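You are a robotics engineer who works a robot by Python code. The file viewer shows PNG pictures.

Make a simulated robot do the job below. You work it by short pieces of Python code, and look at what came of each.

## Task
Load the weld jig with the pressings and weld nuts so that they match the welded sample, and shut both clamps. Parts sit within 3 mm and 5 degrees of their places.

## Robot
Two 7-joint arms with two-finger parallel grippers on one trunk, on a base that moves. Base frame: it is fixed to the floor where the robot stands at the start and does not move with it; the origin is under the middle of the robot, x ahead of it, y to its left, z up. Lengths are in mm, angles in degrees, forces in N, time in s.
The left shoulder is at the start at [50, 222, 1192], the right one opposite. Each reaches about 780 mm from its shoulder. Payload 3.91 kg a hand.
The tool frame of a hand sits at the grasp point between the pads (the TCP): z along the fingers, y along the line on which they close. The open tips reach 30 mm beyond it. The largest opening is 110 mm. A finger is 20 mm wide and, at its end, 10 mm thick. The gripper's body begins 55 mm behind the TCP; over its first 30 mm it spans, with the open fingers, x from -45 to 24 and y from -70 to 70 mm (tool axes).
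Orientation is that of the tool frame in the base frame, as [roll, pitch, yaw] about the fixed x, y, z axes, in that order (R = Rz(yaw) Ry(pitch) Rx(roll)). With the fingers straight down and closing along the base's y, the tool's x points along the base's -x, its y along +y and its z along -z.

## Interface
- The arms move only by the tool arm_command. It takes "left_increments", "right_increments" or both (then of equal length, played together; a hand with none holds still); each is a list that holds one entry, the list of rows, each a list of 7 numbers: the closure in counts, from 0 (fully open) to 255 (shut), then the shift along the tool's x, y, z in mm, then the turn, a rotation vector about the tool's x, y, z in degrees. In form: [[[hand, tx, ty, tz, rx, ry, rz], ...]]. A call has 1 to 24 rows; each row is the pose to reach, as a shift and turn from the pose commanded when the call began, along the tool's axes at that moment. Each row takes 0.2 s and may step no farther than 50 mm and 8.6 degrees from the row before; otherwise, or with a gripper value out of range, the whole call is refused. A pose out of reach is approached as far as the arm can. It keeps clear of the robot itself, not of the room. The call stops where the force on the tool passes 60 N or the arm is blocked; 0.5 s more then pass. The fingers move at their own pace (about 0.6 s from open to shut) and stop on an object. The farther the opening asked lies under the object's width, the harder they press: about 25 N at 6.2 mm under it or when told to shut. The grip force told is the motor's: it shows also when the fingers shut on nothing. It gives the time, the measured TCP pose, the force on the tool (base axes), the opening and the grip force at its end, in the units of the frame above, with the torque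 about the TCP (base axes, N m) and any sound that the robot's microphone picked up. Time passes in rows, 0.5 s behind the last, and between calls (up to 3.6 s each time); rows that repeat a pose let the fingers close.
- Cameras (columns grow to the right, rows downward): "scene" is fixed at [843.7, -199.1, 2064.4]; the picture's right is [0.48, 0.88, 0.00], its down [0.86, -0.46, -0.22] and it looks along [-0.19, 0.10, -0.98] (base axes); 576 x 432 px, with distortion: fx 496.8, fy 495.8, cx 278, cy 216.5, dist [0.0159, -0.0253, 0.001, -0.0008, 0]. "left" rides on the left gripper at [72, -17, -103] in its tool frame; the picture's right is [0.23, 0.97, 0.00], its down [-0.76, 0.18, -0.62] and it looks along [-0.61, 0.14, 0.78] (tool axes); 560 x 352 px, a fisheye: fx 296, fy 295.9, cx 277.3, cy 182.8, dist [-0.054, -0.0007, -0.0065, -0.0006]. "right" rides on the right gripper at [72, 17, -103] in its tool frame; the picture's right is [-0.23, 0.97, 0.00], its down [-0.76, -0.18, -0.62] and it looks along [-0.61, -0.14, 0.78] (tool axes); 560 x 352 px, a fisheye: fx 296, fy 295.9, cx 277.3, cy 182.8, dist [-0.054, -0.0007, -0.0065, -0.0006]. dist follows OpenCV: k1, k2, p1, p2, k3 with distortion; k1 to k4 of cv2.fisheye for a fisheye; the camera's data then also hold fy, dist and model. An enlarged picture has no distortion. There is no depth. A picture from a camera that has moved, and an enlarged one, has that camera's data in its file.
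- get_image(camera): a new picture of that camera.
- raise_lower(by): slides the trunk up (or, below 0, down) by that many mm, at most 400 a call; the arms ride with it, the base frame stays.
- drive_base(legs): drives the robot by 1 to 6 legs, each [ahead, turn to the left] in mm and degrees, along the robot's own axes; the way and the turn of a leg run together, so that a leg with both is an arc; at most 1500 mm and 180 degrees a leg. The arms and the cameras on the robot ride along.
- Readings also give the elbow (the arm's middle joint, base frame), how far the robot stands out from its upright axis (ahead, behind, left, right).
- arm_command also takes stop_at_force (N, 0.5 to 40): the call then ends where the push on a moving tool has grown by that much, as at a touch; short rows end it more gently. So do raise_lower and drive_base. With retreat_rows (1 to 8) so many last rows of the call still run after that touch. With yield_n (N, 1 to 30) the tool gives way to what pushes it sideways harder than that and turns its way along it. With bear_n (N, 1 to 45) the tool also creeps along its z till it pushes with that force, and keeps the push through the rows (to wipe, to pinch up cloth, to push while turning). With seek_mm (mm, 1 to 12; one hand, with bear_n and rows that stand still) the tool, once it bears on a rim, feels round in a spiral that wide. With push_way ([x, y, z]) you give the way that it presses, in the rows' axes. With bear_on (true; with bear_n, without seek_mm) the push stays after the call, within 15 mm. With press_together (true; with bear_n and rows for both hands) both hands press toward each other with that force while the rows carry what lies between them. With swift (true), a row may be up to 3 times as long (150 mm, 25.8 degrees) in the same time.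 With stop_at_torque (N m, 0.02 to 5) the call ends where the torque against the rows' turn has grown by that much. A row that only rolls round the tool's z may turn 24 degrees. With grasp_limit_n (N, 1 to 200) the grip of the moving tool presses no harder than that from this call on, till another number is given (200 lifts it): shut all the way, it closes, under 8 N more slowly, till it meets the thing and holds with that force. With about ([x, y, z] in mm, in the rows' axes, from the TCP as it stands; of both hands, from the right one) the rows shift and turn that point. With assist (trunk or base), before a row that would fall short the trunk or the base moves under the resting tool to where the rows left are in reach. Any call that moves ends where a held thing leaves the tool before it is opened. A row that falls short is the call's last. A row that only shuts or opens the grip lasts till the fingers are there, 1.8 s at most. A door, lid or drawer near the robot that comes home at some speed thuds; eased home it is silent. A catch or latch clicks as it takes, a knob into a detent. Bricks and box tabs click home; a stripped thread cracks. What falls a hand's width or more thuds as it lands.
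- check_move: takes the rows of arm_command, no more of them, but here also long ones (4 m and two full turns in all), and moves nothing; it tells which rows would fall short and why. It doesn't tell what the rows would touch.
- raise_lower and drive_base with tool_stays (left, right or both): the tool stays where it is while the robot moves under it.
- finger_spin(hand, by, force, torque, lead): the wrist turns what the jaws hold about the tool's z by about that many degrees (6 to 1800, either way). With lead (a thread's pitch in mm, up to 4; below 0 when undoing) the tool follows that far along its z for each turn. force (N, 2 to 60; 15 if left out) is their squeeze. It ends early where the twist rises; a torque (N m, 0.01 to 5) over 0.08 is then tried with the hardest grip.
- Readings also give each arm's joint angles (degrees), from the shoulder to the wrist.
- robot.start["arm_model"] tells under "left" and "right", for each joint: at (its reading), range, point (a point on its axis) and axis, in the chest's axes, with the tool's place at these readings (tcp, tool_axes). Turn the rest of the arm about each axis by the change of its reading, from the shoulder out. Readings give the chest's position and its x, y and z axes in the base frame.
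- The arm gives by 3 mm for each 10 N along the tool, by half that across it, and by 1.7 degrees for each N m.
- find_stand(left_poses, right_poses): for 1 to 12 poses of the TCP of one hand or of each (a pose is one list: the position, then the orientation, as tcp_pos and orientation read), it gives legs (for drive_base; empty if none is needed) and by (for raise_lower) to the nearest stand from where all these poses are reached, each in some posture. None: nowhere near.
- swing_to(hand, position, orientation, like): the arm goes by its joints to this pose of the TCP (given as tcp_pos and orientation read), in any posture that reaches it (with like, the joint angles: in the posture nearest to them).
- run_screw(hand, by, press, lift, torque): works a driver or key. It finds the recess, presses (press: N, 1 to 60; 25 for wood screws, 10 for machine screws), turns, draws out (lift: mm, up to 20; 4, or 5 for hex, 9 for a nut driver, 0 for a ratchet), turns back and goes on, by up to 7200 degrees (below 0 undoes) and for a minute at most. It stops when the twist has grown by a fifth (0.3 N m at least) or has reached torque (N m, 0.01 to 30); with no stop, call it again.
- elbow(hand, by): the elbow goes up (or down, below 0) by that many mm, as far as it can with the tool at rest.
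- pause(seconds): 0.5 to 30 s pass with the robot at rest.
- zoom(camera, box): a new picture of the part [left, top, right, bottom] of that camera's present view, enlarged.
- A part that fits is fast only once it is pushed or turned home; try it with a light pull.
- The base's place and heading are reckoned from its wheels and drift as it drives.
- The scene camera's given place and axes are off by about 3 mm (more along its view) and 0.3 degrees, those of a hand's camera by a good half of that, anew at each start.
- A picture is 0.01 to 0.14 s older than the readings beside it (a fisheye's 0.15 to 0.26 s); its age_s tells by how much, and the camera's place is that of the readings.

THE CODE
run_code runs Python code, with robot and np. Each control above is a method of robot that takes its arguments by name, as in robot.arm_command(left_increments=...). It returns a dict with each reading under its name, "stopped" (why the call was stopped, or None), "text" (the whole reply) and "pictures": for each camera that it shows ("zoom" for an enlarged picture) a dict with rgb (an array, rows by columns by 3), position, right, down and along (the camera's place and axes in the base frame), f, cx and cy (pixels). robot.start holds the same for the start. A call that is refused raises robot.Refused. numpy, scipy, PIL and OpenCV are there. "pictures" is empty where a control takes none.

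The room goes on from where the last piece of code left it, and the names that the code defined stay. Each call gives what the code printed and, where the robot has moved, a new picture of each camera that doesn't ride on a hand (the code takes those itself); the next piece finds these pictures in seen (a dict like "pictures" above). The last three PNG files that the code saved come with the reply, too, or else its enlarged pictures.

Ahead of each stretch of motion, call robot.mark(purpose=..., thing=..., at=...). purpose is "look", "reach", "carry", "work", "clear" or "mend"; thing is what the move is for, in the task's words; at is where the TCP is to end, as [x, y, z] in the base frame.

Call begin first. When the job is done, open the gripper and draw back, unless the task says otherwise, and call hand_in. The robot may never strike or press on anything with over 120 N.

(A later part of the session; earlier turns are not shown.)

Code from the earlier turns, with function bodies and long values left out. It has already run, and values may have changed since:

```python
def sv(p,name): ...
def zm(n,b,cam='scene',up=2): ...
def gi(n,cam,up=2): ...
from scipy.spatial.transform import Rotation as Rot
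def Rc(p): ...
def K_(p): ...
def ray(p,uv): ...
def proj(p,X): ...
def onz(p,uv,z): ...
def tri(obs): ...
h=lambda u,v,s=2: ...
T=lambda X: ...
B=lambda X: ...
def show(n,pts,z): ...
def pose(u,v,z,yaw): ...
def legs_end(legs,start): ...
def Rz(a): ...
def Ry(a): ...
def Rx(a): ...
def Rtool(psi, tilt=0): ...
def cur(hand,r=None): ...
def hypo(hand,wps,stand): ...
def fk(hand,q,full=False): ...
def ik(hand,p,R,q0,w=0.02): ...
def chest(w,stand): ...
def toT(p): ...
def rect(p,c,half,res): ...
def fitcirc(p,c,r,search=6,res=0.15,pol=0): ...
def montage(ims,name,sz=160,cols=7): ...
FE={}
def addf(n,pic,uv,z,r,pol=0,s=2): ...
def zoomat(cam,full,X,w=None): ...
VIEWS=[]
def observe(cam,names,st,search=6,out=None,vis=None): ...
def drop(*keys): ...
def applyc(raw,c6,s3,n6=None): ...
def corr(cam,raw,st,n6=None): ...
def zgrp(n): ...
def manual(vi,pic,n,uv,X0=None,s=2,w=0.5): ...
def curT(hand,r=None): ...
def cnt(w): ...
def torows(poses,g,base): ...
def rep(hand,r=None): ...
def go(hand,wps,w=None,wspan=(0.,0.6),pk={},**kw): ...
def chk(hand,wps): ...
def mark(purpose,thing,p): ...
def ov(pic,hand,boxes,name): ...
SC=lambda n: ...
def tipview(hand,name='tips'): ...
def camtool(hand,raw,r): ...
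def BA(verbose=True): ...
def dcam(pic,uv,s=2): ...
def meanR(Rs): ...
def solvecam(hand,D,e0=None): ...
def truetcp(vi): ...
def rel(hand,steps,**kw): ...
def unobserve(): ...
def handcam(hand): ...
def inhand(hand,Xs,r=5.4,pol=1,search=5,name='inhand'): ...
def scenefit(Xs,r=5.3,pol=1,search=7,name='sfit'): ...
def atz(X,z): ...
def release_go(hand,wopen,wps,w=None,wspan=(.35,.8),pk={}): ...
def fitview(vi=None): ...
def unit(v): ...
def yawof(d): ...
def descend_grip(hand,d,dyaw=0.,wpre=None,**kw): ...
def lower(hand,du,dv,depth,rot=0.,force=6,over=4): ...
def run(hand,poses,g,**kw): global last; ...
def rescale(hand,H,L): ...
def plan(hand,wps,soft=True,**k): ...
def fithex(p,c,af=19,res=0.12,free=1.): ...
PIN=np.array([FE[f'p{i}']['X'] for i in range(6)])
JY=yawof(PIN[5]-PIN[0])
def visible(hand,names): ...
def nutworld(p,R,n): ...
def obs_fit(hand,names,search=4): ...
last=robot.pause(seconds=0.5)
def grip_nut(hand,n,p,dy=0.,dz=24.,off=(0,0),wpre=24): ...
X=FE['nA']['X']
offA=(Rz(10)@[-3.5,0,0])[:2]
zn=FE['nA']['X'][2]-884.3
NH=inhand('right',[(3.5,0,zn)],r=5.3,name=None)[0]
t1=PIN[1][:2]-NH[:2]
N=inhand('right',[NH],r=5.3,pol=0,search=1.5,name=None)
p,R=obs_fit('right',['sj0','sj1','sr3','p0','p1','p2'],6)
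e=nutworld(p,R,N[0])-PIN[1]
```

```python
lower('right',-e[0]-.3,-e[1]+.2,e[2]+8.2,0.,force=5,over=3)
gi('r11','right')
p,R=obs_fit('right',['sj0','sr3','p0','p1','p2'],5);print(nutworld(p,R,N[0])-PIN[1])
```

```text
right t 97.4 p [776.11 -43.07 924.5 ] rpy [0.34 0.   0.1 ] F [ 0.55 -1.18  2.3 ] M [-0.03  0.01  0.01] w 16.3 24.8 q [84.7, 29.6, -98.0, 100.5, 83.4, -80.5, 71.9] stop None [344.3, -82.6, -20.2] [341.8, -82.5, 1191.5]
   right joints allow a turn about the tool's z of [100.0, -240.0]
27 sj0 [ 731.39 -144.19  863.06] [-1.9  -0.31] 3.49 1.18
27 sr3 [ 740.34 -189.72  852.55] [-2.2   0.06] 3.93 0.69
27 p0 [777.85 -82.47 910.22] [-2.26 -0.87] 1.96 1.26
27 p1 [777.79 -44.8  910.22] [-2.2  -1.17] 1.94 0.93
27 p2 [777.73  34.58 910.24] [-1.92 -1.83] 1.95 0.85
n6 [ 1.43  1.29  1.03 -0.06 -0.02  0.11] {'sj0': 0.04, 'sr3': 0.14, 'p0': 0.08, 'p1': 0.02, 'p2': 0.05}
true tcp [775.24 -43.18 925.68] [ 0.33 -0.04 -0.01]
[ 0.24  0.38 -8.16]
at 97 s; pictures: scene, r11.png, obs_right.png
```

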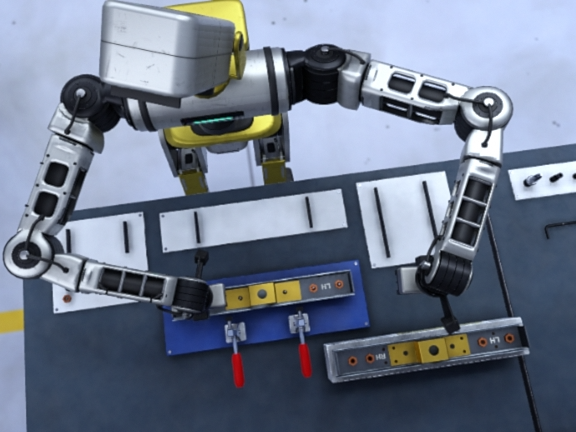

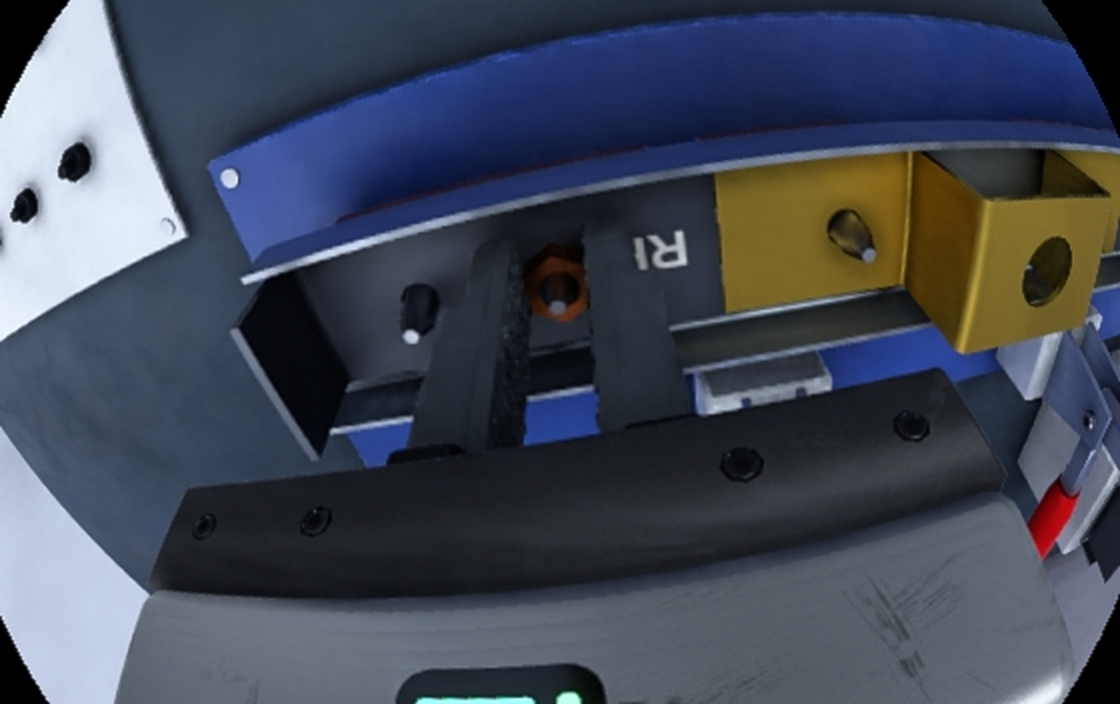

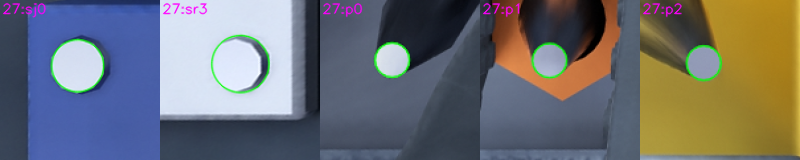

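```python
Y=scenefit([FE['nB']['X']],r=5.2,search=3,name=None);assert np.linalg.norm(Y[0]-FE['nB']['X'])<.6
mark('clear','weld nut',(775,-45,980))
rel('right',[(0,0,0,23),(0,0,14),(0,0,38),(-1,-3,56)])
X=FE['nB']['X']
mark('reach','weld nut',(*X[:2],X[2]+24))
go('right',[(760,-140,992,-7),(722,-370,975,-24),(*X[:2],X[2]+52,-24.3)],w=28,pk=dict(blend=40,vmax=46))
gi('r12','right')
p,R=obs_fit('right',['sr1','sr3','sj0','nB'],7)
```

```text
scene [ 721.08 -376.98  860.52] [-0.02 -0.04  0.  ] 5.22 0.71
right t 98.9 p [775.38 -46.55 978.9 ] rpy [0.34 0.   0.1 ] F [-0.26  0.12 -0.4 ] M [0.01 0.04 0.  ] w 23.4 0.0 q [90.7, 31.0, -95.2, 102.8, 89.4, -85.2, 71.9] stop None [344.3, -82.6, -20.2] [344.0, -82.2, 1191.6]
   right joints allow a turn about the tool's z of [100.0, -240.0]
right t 101.3 p [ 718.07 -377.29  914.  ] rpy [-24.26   0.08  -0.18] F [-0.46  0.36 -0.4 ] M [-0.02  0.02  0.  ] w 26.5 0.0 q [83.3, 83.1, -99.7, 106.1, 84.3, -74.7, 48.5] stop None [344.3, -82.6, -20.2] [343.8, -82.6, 1192.9]
   right joints allow a turn about the tool's z of [120.0, -220.0]
28 sr1 [ 738.76 -401.34  852.55] [-4.59  2.66] 3.77 0.65
28 nB [ 717.28 -375.2   860.52] [-3.83  1.73] 5.11 1.0
n6 [ 2.05 -0.48  4.57 -0.03 -0.04  0.  ] {'sr1': 0.16, 'nB': 0.12}
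true tcp [ 719.16 -376.98  917.68] [-24.26  -0.05  -0.33]
at 101 s; pictures: scene, r12.png, obs_right.png
```

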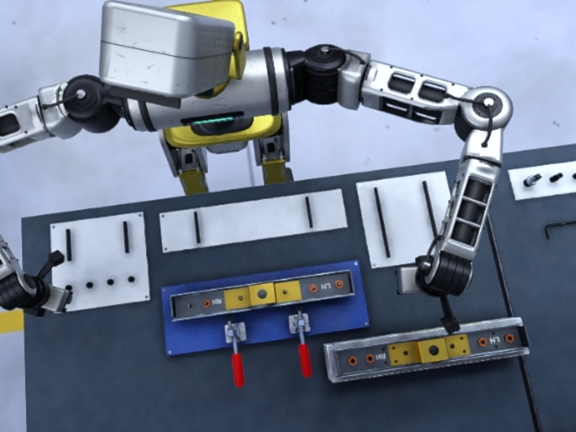

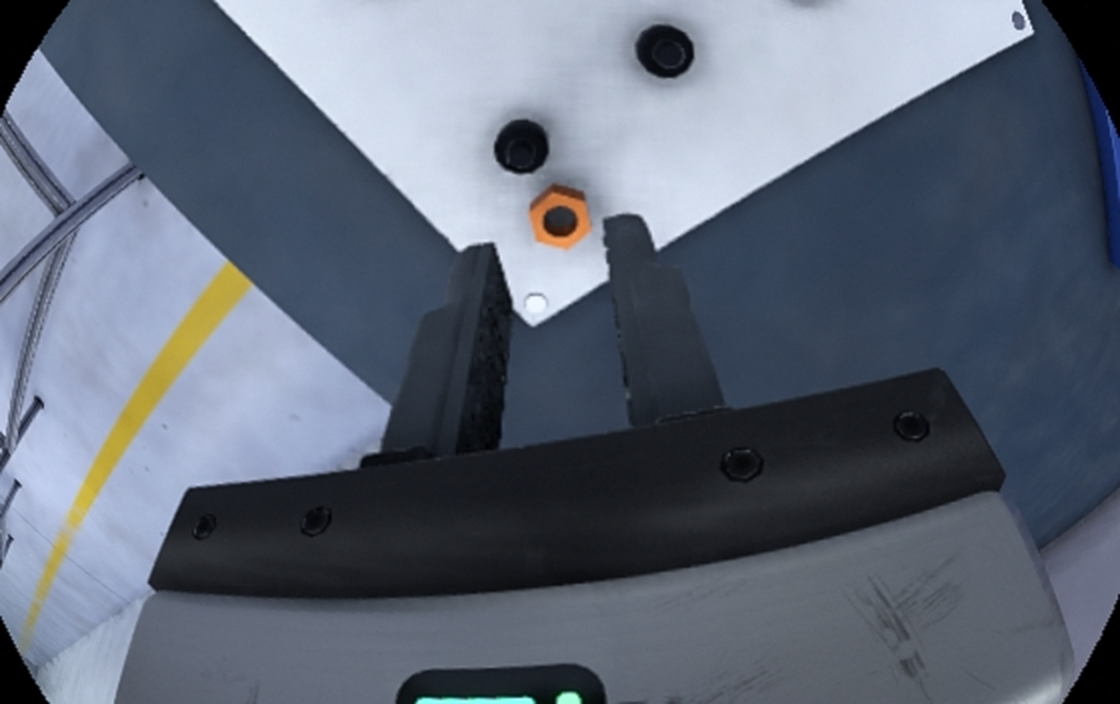

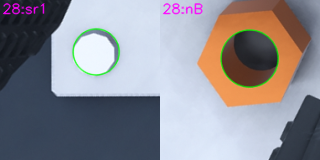

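```python
unobserve();p[2]=913.6
grip_nut('right','nB',p,0.,24.5,(-.3,0),23)
p,R=obs_fit('right',['sr1'],5) if visible('right',['sr1']) else curT('right')
zn=FE['nB']['X'][2]-curT('right')[0][2]
NH=inhand('right',[(0,0,zn)],r=5.3,name=None)[0]
assert abs(NH[0])<3 and abs(NH[1])<1
t0=PIN[0][:2]-NH[:2]
mark('carry','weld nut',(*t0,925))
go('right',[(721,-377,975,-24),(775,-90,1008,0),(t0[0],t0[1]-.7,967,.2)],pk=dict(blend=35,vmax=44))
gi('r13','right')
N=inhand('right',[NH],r=5.3,pol=0,search=1.5,name=None)
p,R=obs_fit('right',['sj0','sj1','sr3','p0','p1','p2'],6);e=nutworld(p,R,N[0])-PIN[0];print(e)
```

```text
right t 102.8 p [ 721.53 -378.56  885.1 ] rpy [-24.26  -0.01  -0.22] F [-0.61  0.2  -0.5 ] M [ 0.03 -0.04  0.  ] w 16.5 25.1 q [79.8, 80.9, -101.2, 103.5, 82.9, -70.0, 48.8] stop None [344.3, -82.6, -20.2] [343.8, -82.6, 1192.9]
   right joints allow a turn about the tool's z of [120.0, -220.0]
28 sr1 [ 744.72 -400.72  852.55] [1.37 3.28] 3.85 0.61
n6 [-1.43 -3.07  0.19 -0.02  0.01 -0.02] {'sr1': 0.04}
true tcp [ 718.18 -379.04  884.99] [-24.3   -0.    -0.25]
inhand [ -0.44  -0.02 -24.58] 5.29 0.92
right t 105.7 p [781.75 -81.42 967.6 ] rpy [0.24 0.3  0.2 ] F [ 0.14 -0.37  0.  ] M [0.03 0.   0.01] w 16.5 24.7 q [89.5, 36.6, -95.8, 103.6, 88.4, -84.1, 67.2] stop None [344.3, -82.6, -20.2] [343.6, -82.5, 1192.0]
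   right joints allow a turn about the tool's z of [100.0, -240.0]
inhand [ -0.36  -0.01 -24.58] 5.29 0.72
29 sj0 [ 732.53 -144.97  863.06] [-0.75 -1.09] 3.51 1.13
29 sj1 [ 874.54 -136.96  863.06] [-2.79  6.2 ] 3.97 0.27
29 sr3 [ 742.02 -191.04  852.55] [-0.52 -1.25] 4.04 0.64
29 p0 [779.27 -82.31 910.22] [-0.83 -0.72] 1.99 1.21
29 p1 [778.98 -44.02 910.22] [-1.02 -0.39] 1.99 1.02
29 p2 [778.23  36.45 910.24] [-1.43  0.03] 1.99 0.87
n6 [ 0.13  1.02 -0.86 -0.04 -0.35 -0.36] {'sj0': 0.12, 'sj1': 5.62, 'sr3': 0.23, 'p0': 0.22, 'p1': 0.02, 'p2': 0.16}
true tcp [780.09 -81.42 967.49] [-0.27 -0.17  0.16]
n6 [ 1.3   0.72 -0.82  0.03  0.02 -0.22] {'sj0': 0.08, 'sr3': 0.09, 'p0': 0.1, 'p1': 0.06, 'p2': 0.14}
true tcp [780.64 -81.42 967.06] [-0.13  0.2   0.24]
[ 0.09  0.27 32.27]
at 106 s; pictures: scene, r13.png, obs_right.png
```

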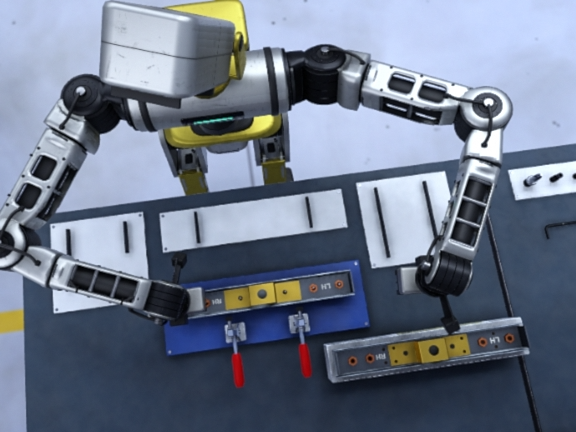

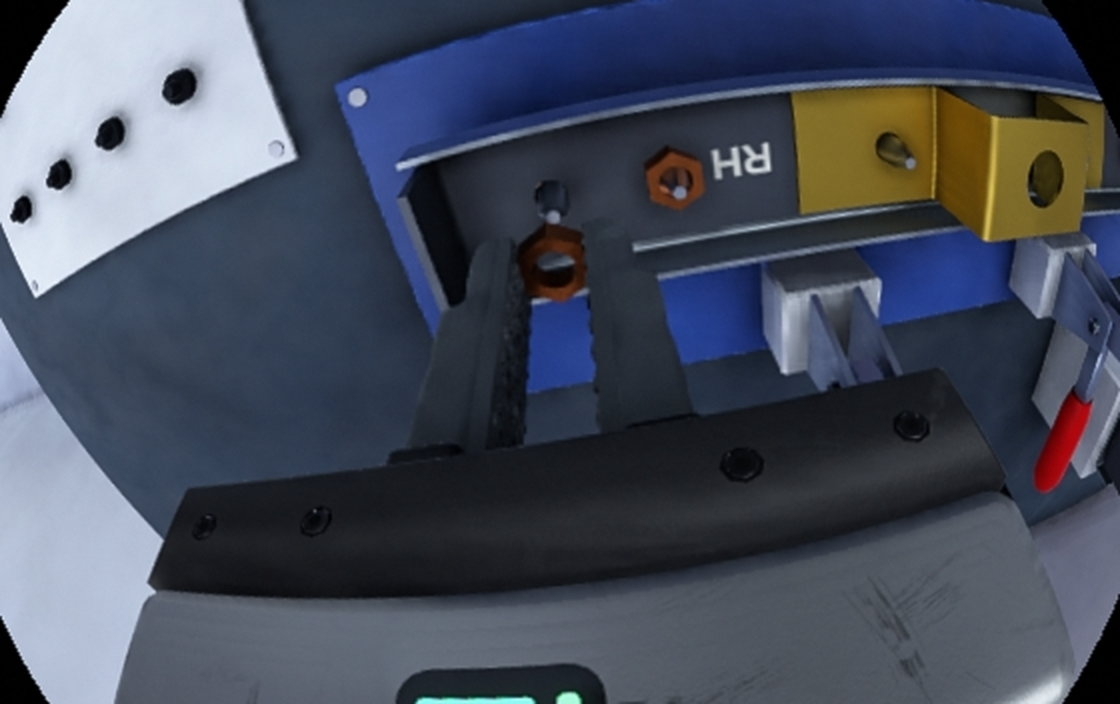

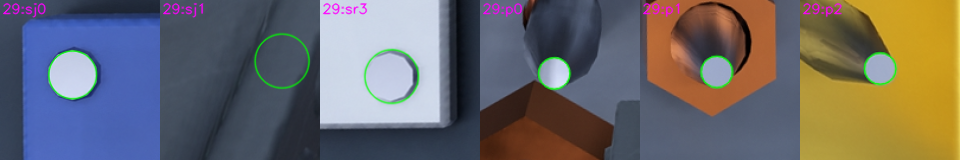

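```python
zm('cside',[470,110,560,260],'right');vC=len(VIEWS)-1
lower('right',-e[0]-.2,-e[1],e[2]+8.3,.3,force=5,over=3.5)
gi('r14','right')
p,R=obs_fit('right',['sj0','sr3','p0','p1','p2'],5);print(nutworld(p,R,N[0])-PIN[0])
for n in('hingeL','armtopL','begL','endL'):print(n,FE[n]['X'])
for n,qs in (('clampR',[(598,191),(556,436),(600,812),(511,510),(617,498),(537,762),(648,747)]),('clampL',[(469,232),(611,212),(573,450),(628,814),(532,520),(634,508),(564,765),(674,752)])):
    print(np.array([onz(SC(n),h(*q),928.6) for q in qs]))
```

```text
cside 579.2 -456.7 270.8 (560, 560, 3)
right t 108.7 p [781.4  -83.04 926.8 ] rpy [0.24 0.3  0.1 ] F [-0.14 -0.48 -0.2 ] M [-0.02  0.02 -0.03] w 16.5 25.1 q [86.2, 35.7, -99.4, 102.0, 84.8, -79.3, 67.1] stop stopped in row 12 (right hand): the force on the tool changed by as much as was asked; the commanded pose now lies on the row's line, as far along as the tool got [344.3, -82.6, -20.2] [342.7, -82.7, 1190.8]
   right joints allow a turn about the tool's z of [100.0, -240.0]
   stopped in row 12 (right hand) the force on the tool changed by as much as was asked; the commanded pose now lies on the row's line, as far along as the tool got
30 sj0 [ 732.81 -144.67  863.06] [-0.47 -0.8 ] 3.51 1.15
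30 sr3 [ 741.81 -190.55  852.55] [-0.72 -0.76] 3.93 0.65
30 p0 [779.91 -82.47 910.22] [-0.19 -0.87] 1.95 0.85
30 p1 [779.9  -44.27 910.22] [-0.1  -0.64] 1.97 0.96
30 p2 [779.75  36.18 910.24] [ 0.1  -0.24] 1.98 0.75
n6 [ 0.4   0.73 -0.46 -0.05 -0.01  0.09] {'sj0': 0.04, 'sr3': 0.15, 'p0': 0.08, 'p1': 0.03, 'p2': 0.05}
true tcp [781.13 -81.13 925.64] [0.29 0.22 0.13]
[ 0.57  0.5  -9.16]
hingeL [854.23 148.11 928.65]
armtopL [ 853.86  163.34 1012.82]
begL [899.13 162.76 929.59]
endL [969.6  163.45 927.72]
[[854.84  28.64 928.6 ]
 [899.86  15.06 928.6 ]
 [970.14  15.32 928.6 ]
 [912.45   4.79 928.6 ]
 [913.    25.44 928.6 ]
 [959.43   4.4  928.6 ]
 [959.58  25.87 928.6 ]]
[[854.03 148.28 928.6 ]
 [853.99 177.28 928.6 ]
 [899.08 162.87 928.6 ]
 [969.45 163.48 928.6 ]
 [911.38 152.78 928.6 ]
 [911.84 173.31 928.6 ]
 [958.58 152.3  928.6 ]
 [959.08 174.23 928.6 ]]
at 109 s; pictures: scene, cside.png, r14.png, obs_right.png
```

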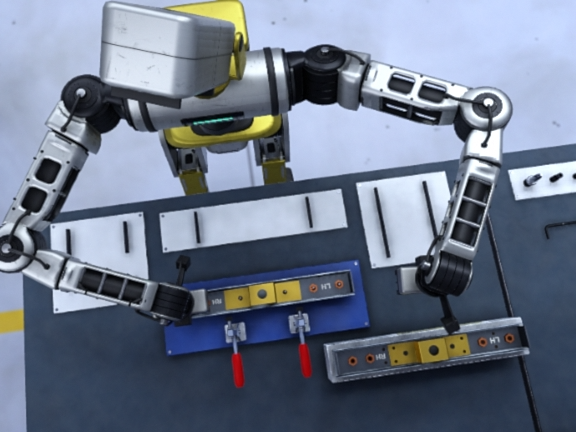

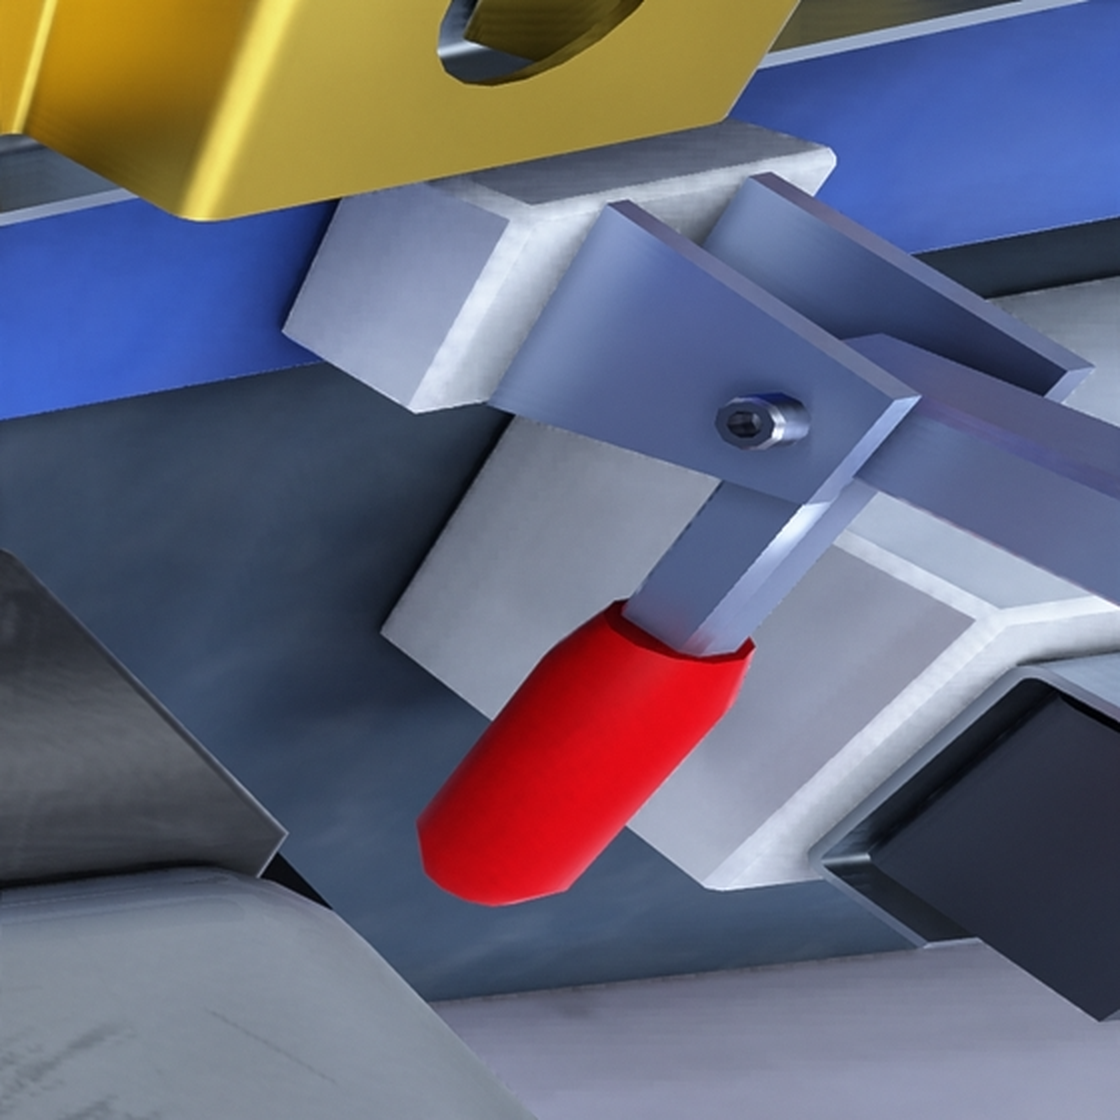

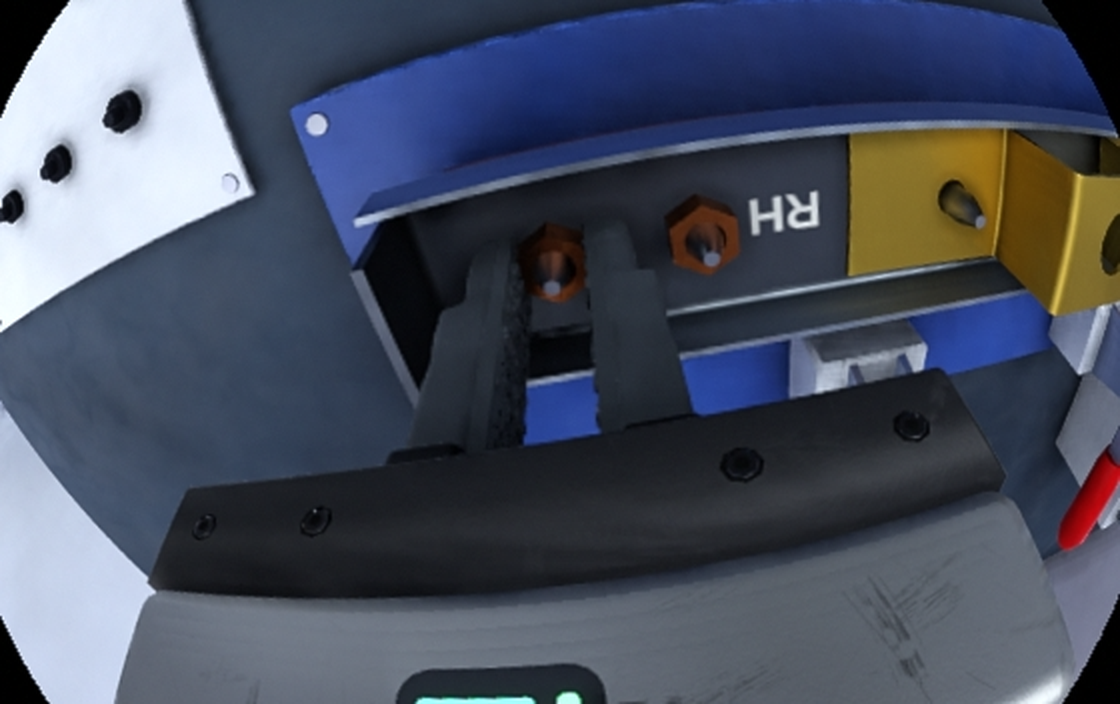

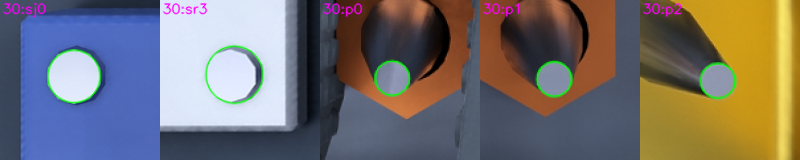

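```python
HG={'L':np.array([854.1,163.,928.6]),'R':np.array([854.8,15.1,928.6])}
def arcw(c,a,r=95,t0=8,up=10,psi=180,k=1.):
    g=np.array([r,0,0])+Ry(-t0)@[0,0,up];return (*(HG[c]+Ry(-a)@g),psi,t0+a*k)
def prew(c,d,**k):
    w=arcw(c,0,**k);return (w[0],w[1],w[2]+d,*w[3:])
chk('left',[prew('L',110),arcw('L',0),arcw('L',30),arcw('L',60),arcw('L',80),arcw('L',96),(820,163,1100,180,80),prew('R',120,t0=11,r=97),arcw('R',0,t0=11,r=97),arcw('R',30,t0=11),arcw('R',60,t0=11),arcw('R',96,t0=11)])
chk('right',[(781,-83,1000,0),(860,-70,1070,90,5),prew('R',110,psi=179),arcw('R',0),arcw('R',30),arcw('R',60),arcw('R',80),arcw('R',96)])
stand=(350,42,.3,-1)
for hand,c,pre in (('left','L',[]),('right','R',[(860,-70,1070,90,5)])):
    q=np.array(last[hand+'_joint angles'])
    for w in pre+[prew(c,110)]+[arcw(c,a) for a in (0,20,40,60,80,96)]:
        q,e_=ik(hand,*chest(w,stand),q);print(np.round(w),q.round(0),round(e_,1),(fk(hand,q,True)[2][3]+[350,42,1191]).round(0))
```

```text
left hand would fall short: row 5, 6, 7, 12 (row 5: joint 3, 5 at its end (1 is at the shoulder); short by 27.0 mm and 17.0 degrees; another posture of the arm reaches the last pose; with assist the robot looks for a place from which the rows are in reach)
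every row is in reach
[ 948.  163. 1049.  180.    8.] [ 102.   16. -106.   57.  -78.   80.   39.] 0.0 [ 686.  326. 1248.]
[948. 163. 939. 180.   8.] [  92.   15. -109.   56.  -83.   69.   41.] 0.0 [ 693.  322. 1194.]
[939. 163. 970. 180.  28.] [  97.   26. -111.   83. -108.   59.   66.] 0.0 [ 675.  376. 1218.]
[919. 163. 996. 180.  48.] [  95.   33. -110.  102. -140.   63.   89.] 0.0 [ 660.  410. 1209.]
[ 892.  163. 1015.  180.   68.] [ 117.   16. -145.  115. -162.   66.  138.] 1.5 [ 664.  337. 1308.]
[ 861.  163. 1023.  180.   88.] [ 114.    5. -145.  118. -162.   94.  148.] 47.3 [ 679.  276. 1296.]
[ 834.  163. 1021.  180.  104.] [ 109.   -3. -145.  117. -162.  113.  153.] 78.2 [ 686.  237. 1272.]
[ 860  -70 1070   90    5] [ 99.  28. -90.  84.  93. -92. -33.] 0.0 [ 669. -302. 1232.]
[ 948.   15. 1049.  180.    8.] [  96.    1.  -92.   44.   90.  -87. -137.] 0.0 [ 697. -168. 1220.]
[948.  15. 939. 180.   8.] [  85.    1.  -96.   43.   86.  -77. -137.] 0.0 [ 697. -165. 1164.]
[939.  15. 970. 180.  28.] [  89.   13.  -98.   74.   65.  -69. -112.] 0.0 [ 695. -227. 1181.]
[920.  15. 996. 180.  48.] [  89.   18. -101.   93.   39.  -72.  -91.] 0.0 [ 689. -255. 1180.]
[ 893.   15. 1015.  180.   68.] [  86.   20. -106.  106.   12.  -82.  -76.] 0.0 [ 686. -262. 1167.]
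[ 861.   15. 1023.  180.   88.] [  83.   17. -115.  110.  -12.  -96.  -67.] 0.0 [ 687. -250. 1147.]
[ 835.   15. 1021.  180.  104.] [  79.   13. -124.  106.  -29. -108.  -62.] 0.0 [ 687. -229. 1126.]
at 109 s; pictures: scene
```

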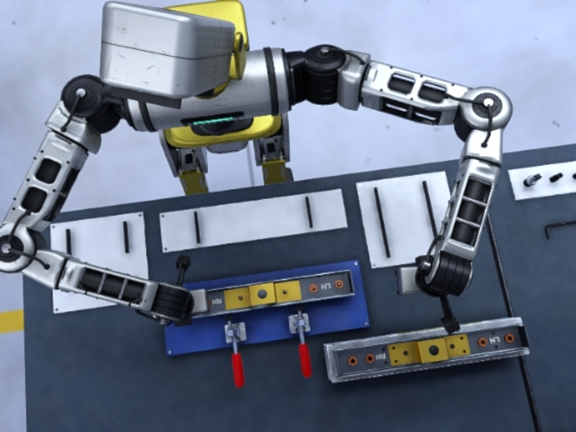

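```python
mark('clear','weld nut',(781,-83,985))
rel('right',[(0,0,0,23),(0,0,14),(0,0,38),(1,0,58)])
mark('reach','right clamp handle',arcw('R',0))
go('right',[(835,-80,1075,65,3),(946,10,1062,176,8),prew('R',45,psi=180.2)],w=44,pk=dict(blend=30,vmax=44,amax=8.5,ease=1.2))
gi('r15','right')
p,R=obs_fit('right',['sj1','sj3'],8)
zm('hov',[160,240,370,400]);
```

```text
right t 110.2 p [780.68 -81.39 984.2 ] rpy [0.24 0.3  0.2 ] F [-0.14 -0.48 -0.3 ] M [0. 0. 0.] w 23.1 0.1 q [91.5, 36.6, -94.9, 103.6, 90.6, -85.8, 67.0] stop None [344.3, -82.6, -20.2] [342.7, -82.6, 1190.8]
   right joints allow a turn about the tool's z of [100.0, -230.0]
right t 115.3 p [950.8   14.78 982.7 ] rpy [-179.76   -8.      0.03] F [-0.03  0.09 -0.3 ] M [-0.01 -0.    0.01] w 42.5 0.1 q [89.0, 2.0, -92.9, 45.1, 85.8, -81.4, -136.3] stop None [344.3, -82.6, -20.2] [342.7, -82.7, 1190.4]
   right joints allow a turn about the tool's z of [310.0, -30.0]
31 sj1 [ 877.74 -142.32  863.06] [0.4  0.84] 3.54 1.01
31 sj3 [870.57 325.16 863.06] [-5.06  4.39] 3.77 0.32
n6 [ 0.66 -1.15 -0.94 -0.25 -0.02 -0.5 ] {'sj1': 0.08, 'sj3': 0.1}
true tcp [952.46  16.17 982.52] [179.66  -8.13  -0.41]
hov 1352.9 323.1 -64.1 (435, 576, 3)
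at 115 s; pictures: scene, r15.png, obs_right.png, hov.png
```

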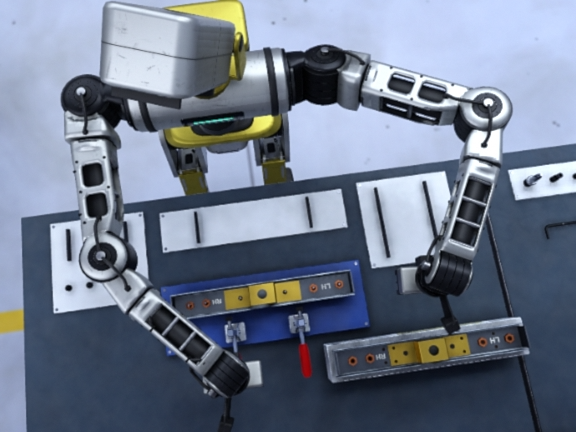

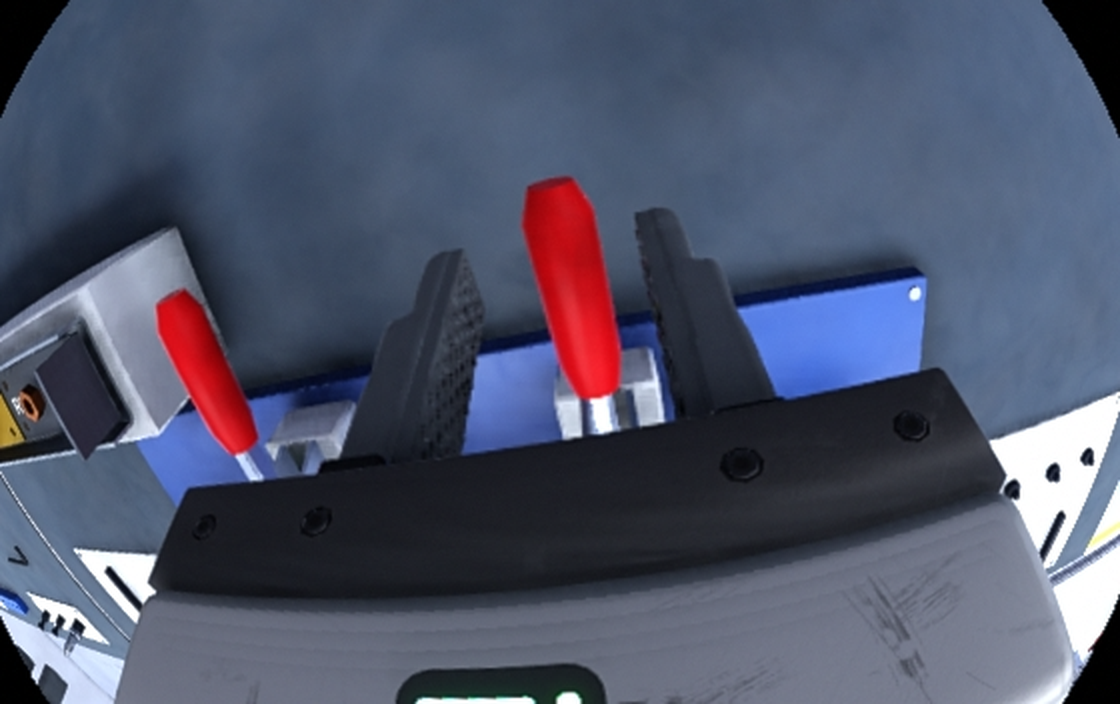

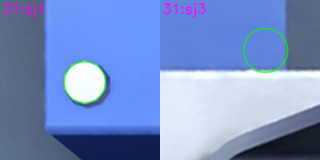

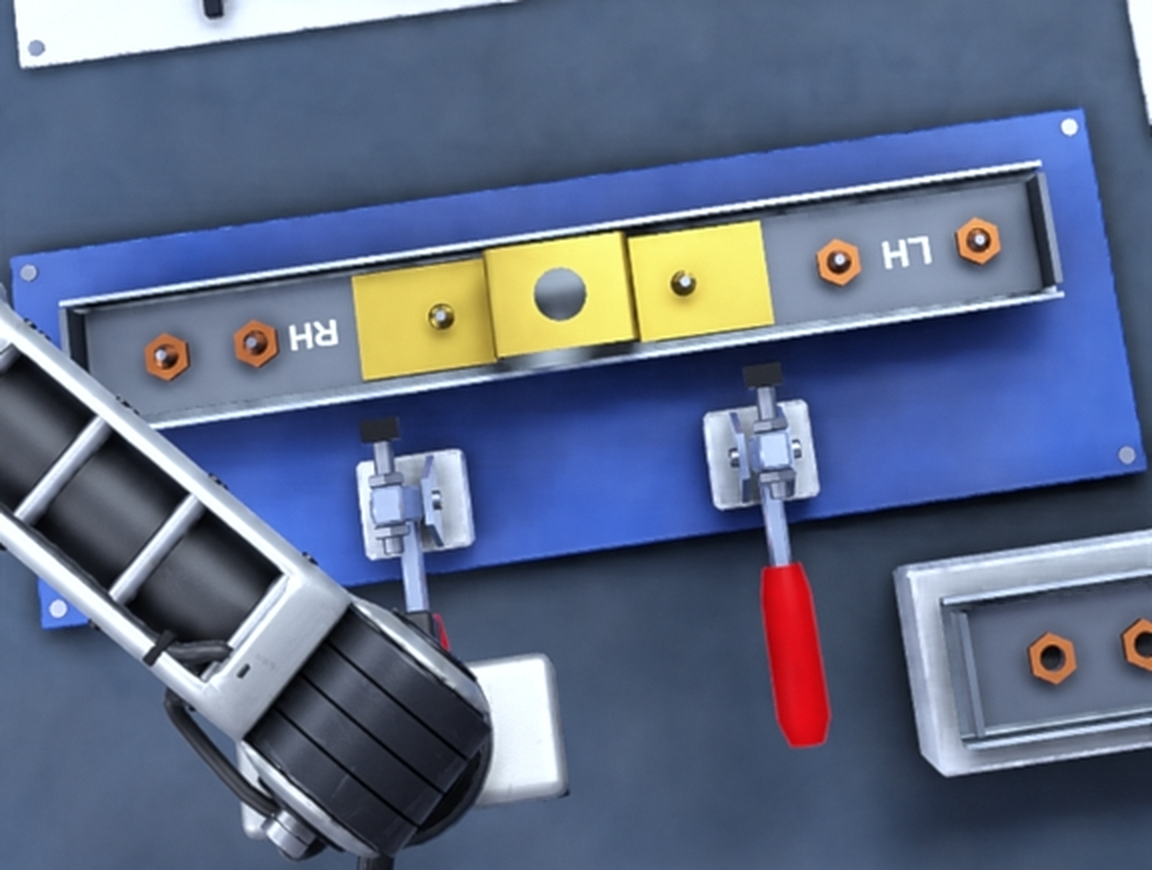

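```python
vi=len(VIEWS)-1;drop(f'{vi}:sj3')
FE['endR']=dict(X=np.array([970.1,15.4,928.6]),r=7,pol=0);FE['endL']['X']=np.array([969.5,163.4,928.6])
manual(vi,'r15','endR',(550,183));manual(vi,'r15','endL',(173,297))
p,R=fitview()
tg=np.array(arcw('R',0)[:3])+[0,.3,0];d=tg-p;print(d);assert np.hypot(*d[:2])<6 and abs(d[2]+44)<4
descend_grip('right',d+[0,0,.6],0,32)
gi('r16','right')
if visible('right',['sj1']): p,R=obs_fit('right',['sj1'],6)
```

```text
n6 [-0.67 -1.34  0.7   0.13 -0.06 -0.01] {'sj1': 0.16, 'endR': 0.4, 'endL': 0.16}
true tcp [951.06  16.25 984.23] [-179.84   -8.18    0.04]
[ -2.65  -0.85 -45.72]
right t 117.4 p [947.   14.1 937.8] rpy [-179.76   -8.      0.03] F [1.18 1.4  1.3 ] M [-0.   -0.05 -0.01] w 20.9 25.1 q [84.4, 2.0, -93.7, 44.7, 83.2, -77.4, -136.0] stop None [344.3, -82.5, -20.2] [343.0, -82.6, 1190.4]
   right joints allow a turn about the tool's z of [310.0, -30.0]
32 sj1 [ 876.4  -142.7   863.06] [-0.93  0.46] 3.53 1.04
n6 [ 0.76 -0.5  -0.12 -0.01 -0.01  0.01] {'sj1': 0.02}
true tcp [948.85  15.42 938.24] [-179.77   -8.04    0.03]
at 117 s; pictures: scene, r16.png, obs_right.png
```

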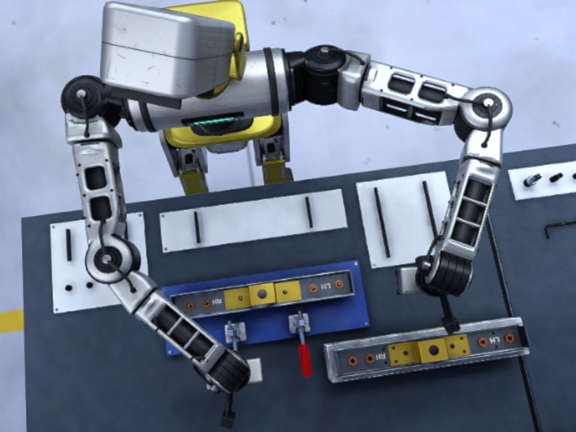

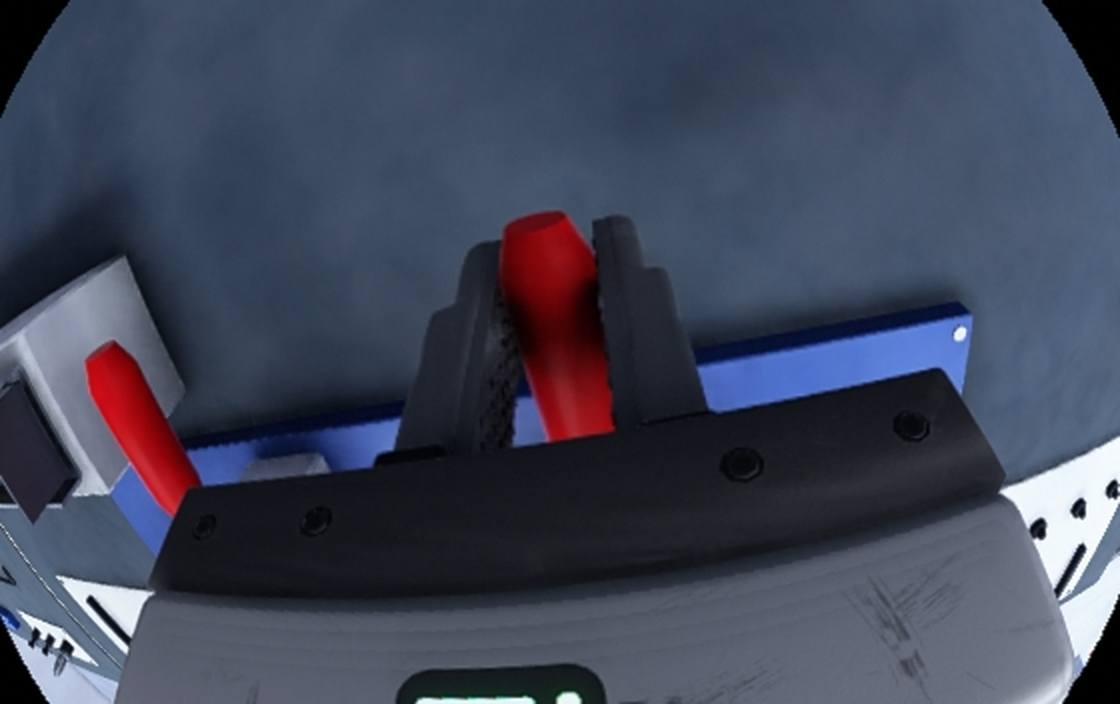

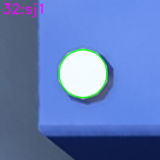

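```python
AX=Rz(JY)@[0,-1,0]
def arcsteps(rv,angs,tool=None):
    tool=angs if tool is None else tool
    return [(*(Rot.from_rotvec(AX*a,degrees=True).apply(rv)-rv),None,AX*t) for a,t in zip(angs,tool)]
rvR=np.array([948.5,15.4,938.3])-HG['R']
mark('work','right clamp',HG['R']+Rot.from_rotvec(AX*90,degrees=True).apply(rvR))
rel('right',arcsteps(rvR,[3,8,14.5,21,28,35,42,49,56,62,67,71,73]))
gi('r17','right');zm('hov',[160,240,370,400]);
```

```text
right t 120.3 p [ 870.94   13.72 1021.6 ] rpy [-177.06  -81.39    2.91] F [1.76 2.15 0.  ] M [-0.1  -0.04 -0.02] w 20.7 24.9 q [89.1, 16.8, -117.1, 110.1, -0.7, -91.7, -64.1] stop None [344.3, -82.6, -20.2] [343.1, -82.5, 1190.5]
   right joints allow a turn about the tool's z of [300.0, -140.0]
hov 1352.9 323.1 -64.1 (435, 576, 3)
at 120 s; pictures: scene, r17.png, hov.png
```

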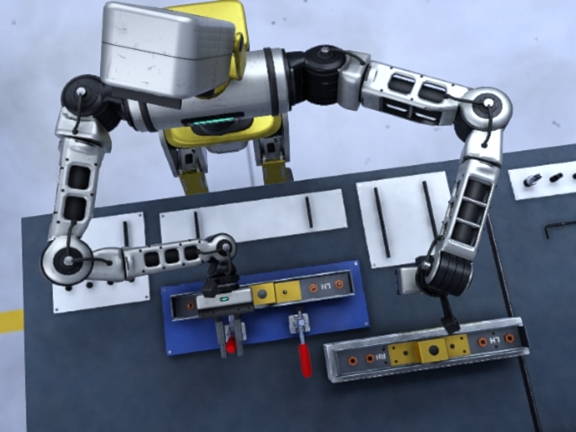

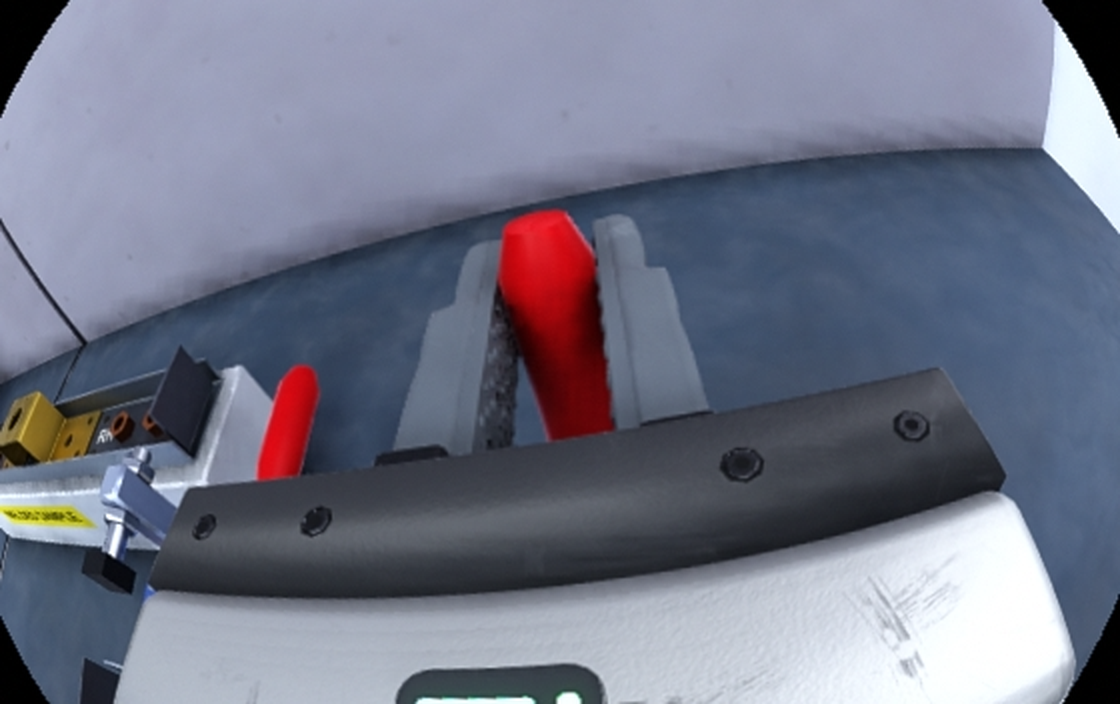

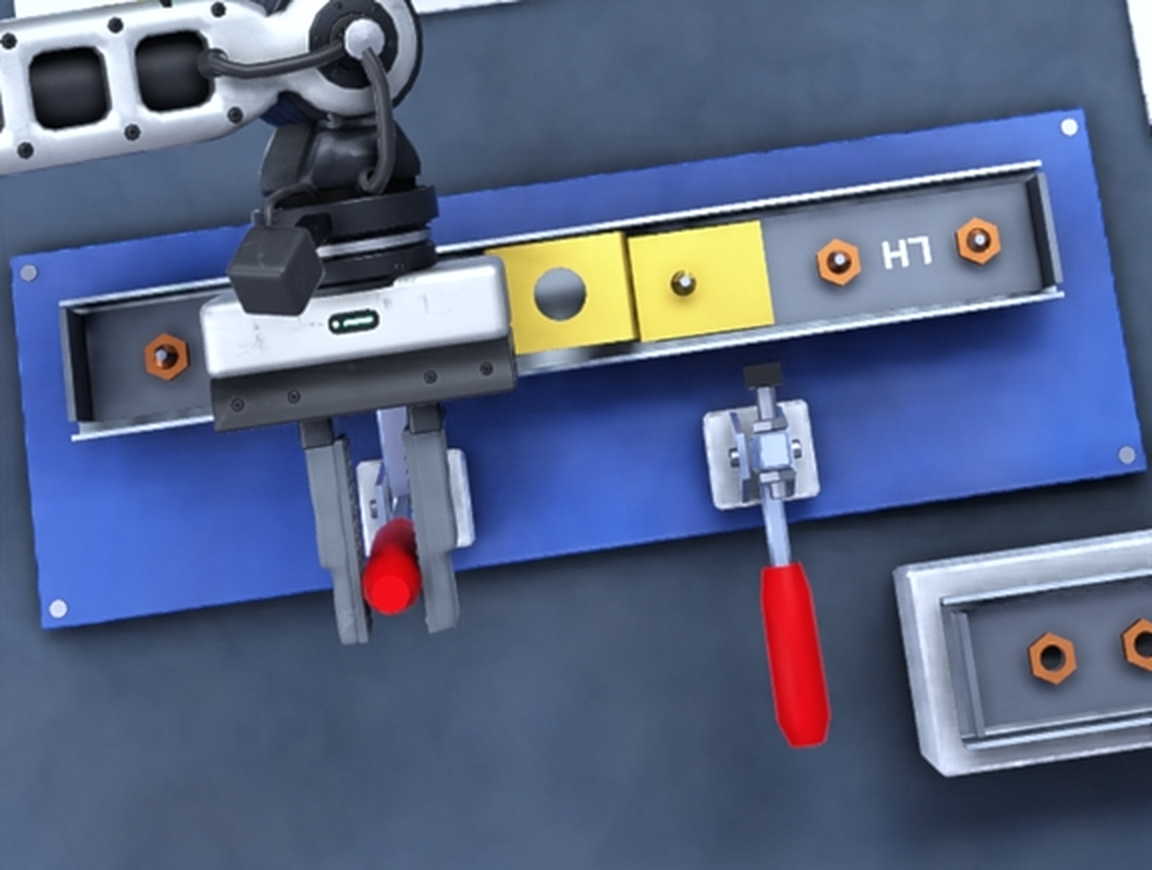

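```python
rv2=Rot.from_rotvec(AX*73,degrees=True).apply(rvR)
rel('right',arcsteps(rv2,[3,6,9,12,14.5,16.5,18,19.5,21,22.5,24]),stop_at_force=22)
print(last['text'])
def tiltof(hand):
    R=curT(hand)[1];return np.degrees(np.arctan2(R[0,2],-R[2,2]))
print(tiltof('right'))
gi('r18','right');zm('hov',[185,280,281,352]);
```

```text
right t 123.0 p [ 845.66   13.69 1021.6 ] rpy [ -0.11 -78.4  179.71] F [ 4.71  3.68 -3.1 ] M [ 0.06  0.   -0.04] w 21.1 24.4 q [78.7, 15.0, -120.2, 106.7, -28.1, -104.5, -64.6] stop stopped in row 11 (right hand): the force on the tool changed by as much as was asked; the commanded pose now lies on the row's line, as far along as the tool got [344.2, -82.5, -20.2] [342.9, -82.5, 1190.6]
   right joints allow a turn about the tool's z of [280.0, -140.0]
   heard click
   stopped in row 11 (right hand) the force on the tool changed by as much as was asked; the commanded pose now lies on the row's line, as far along as the tool got
time: 123.0
left_tcp_pos: [898.8, 93.1, 1058.9]
left_orientation: [-179.9, 0.2, -25.4]
left_force: [0.3, -0.2, 0.1]
left_torque: [0.04, 0.0, 0.03]
left_gripper_width: 43.5
left_grasp_force: 0.0
left_joint angles: [113.0, 61.3, -110.1, 91.8, -79.3, 90.2, 23.2]
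left_elbow: [692.6, 291.8, 1249.0]
right_tcp_pos: [797.2, -282.5, 1021.6]
right_orientation: [0.9, -78.4, 158.7]
right_force: [5.7, 1.8, -3.1]
right_torque: [0.06, -0.02, -0.04]
right_gripper_width: 21.1
right_grasp_force: 24.4
right_joint angles: [78.7, 15.0, -120.2, 106.7, -28.1, -104.5, -64.6]
right_elbow: [561.2, -461.4, 1126.0]
right joints allow a turn about the tool's z of: [280.0, -140.0]
trunk travel left (down, up): [-433.0, 49.0]
robot x, y, heading: [344.2, -82.5, -20.2]
stands out: [564.0, 293.0, 541.0, 345.0]
chest position: [342.9, -82.5, 1190.6]
chest axes: [[0.9393, -0.3432, -0.0009], [0.3432, 0.9393, -0.0005], [0.001, 0.0001, 1.0]]
heard: click
stopped in row 11 (right hand): the force on the tool changed by as much as was asked; the commanded pose now lies on the row's line, as far along as the tool got
101.59855499558616
hov 2984.9 557.9 -380.5 (435, 576, 3)
at 123 s; pictures: scene, r18.png, hov.png
```

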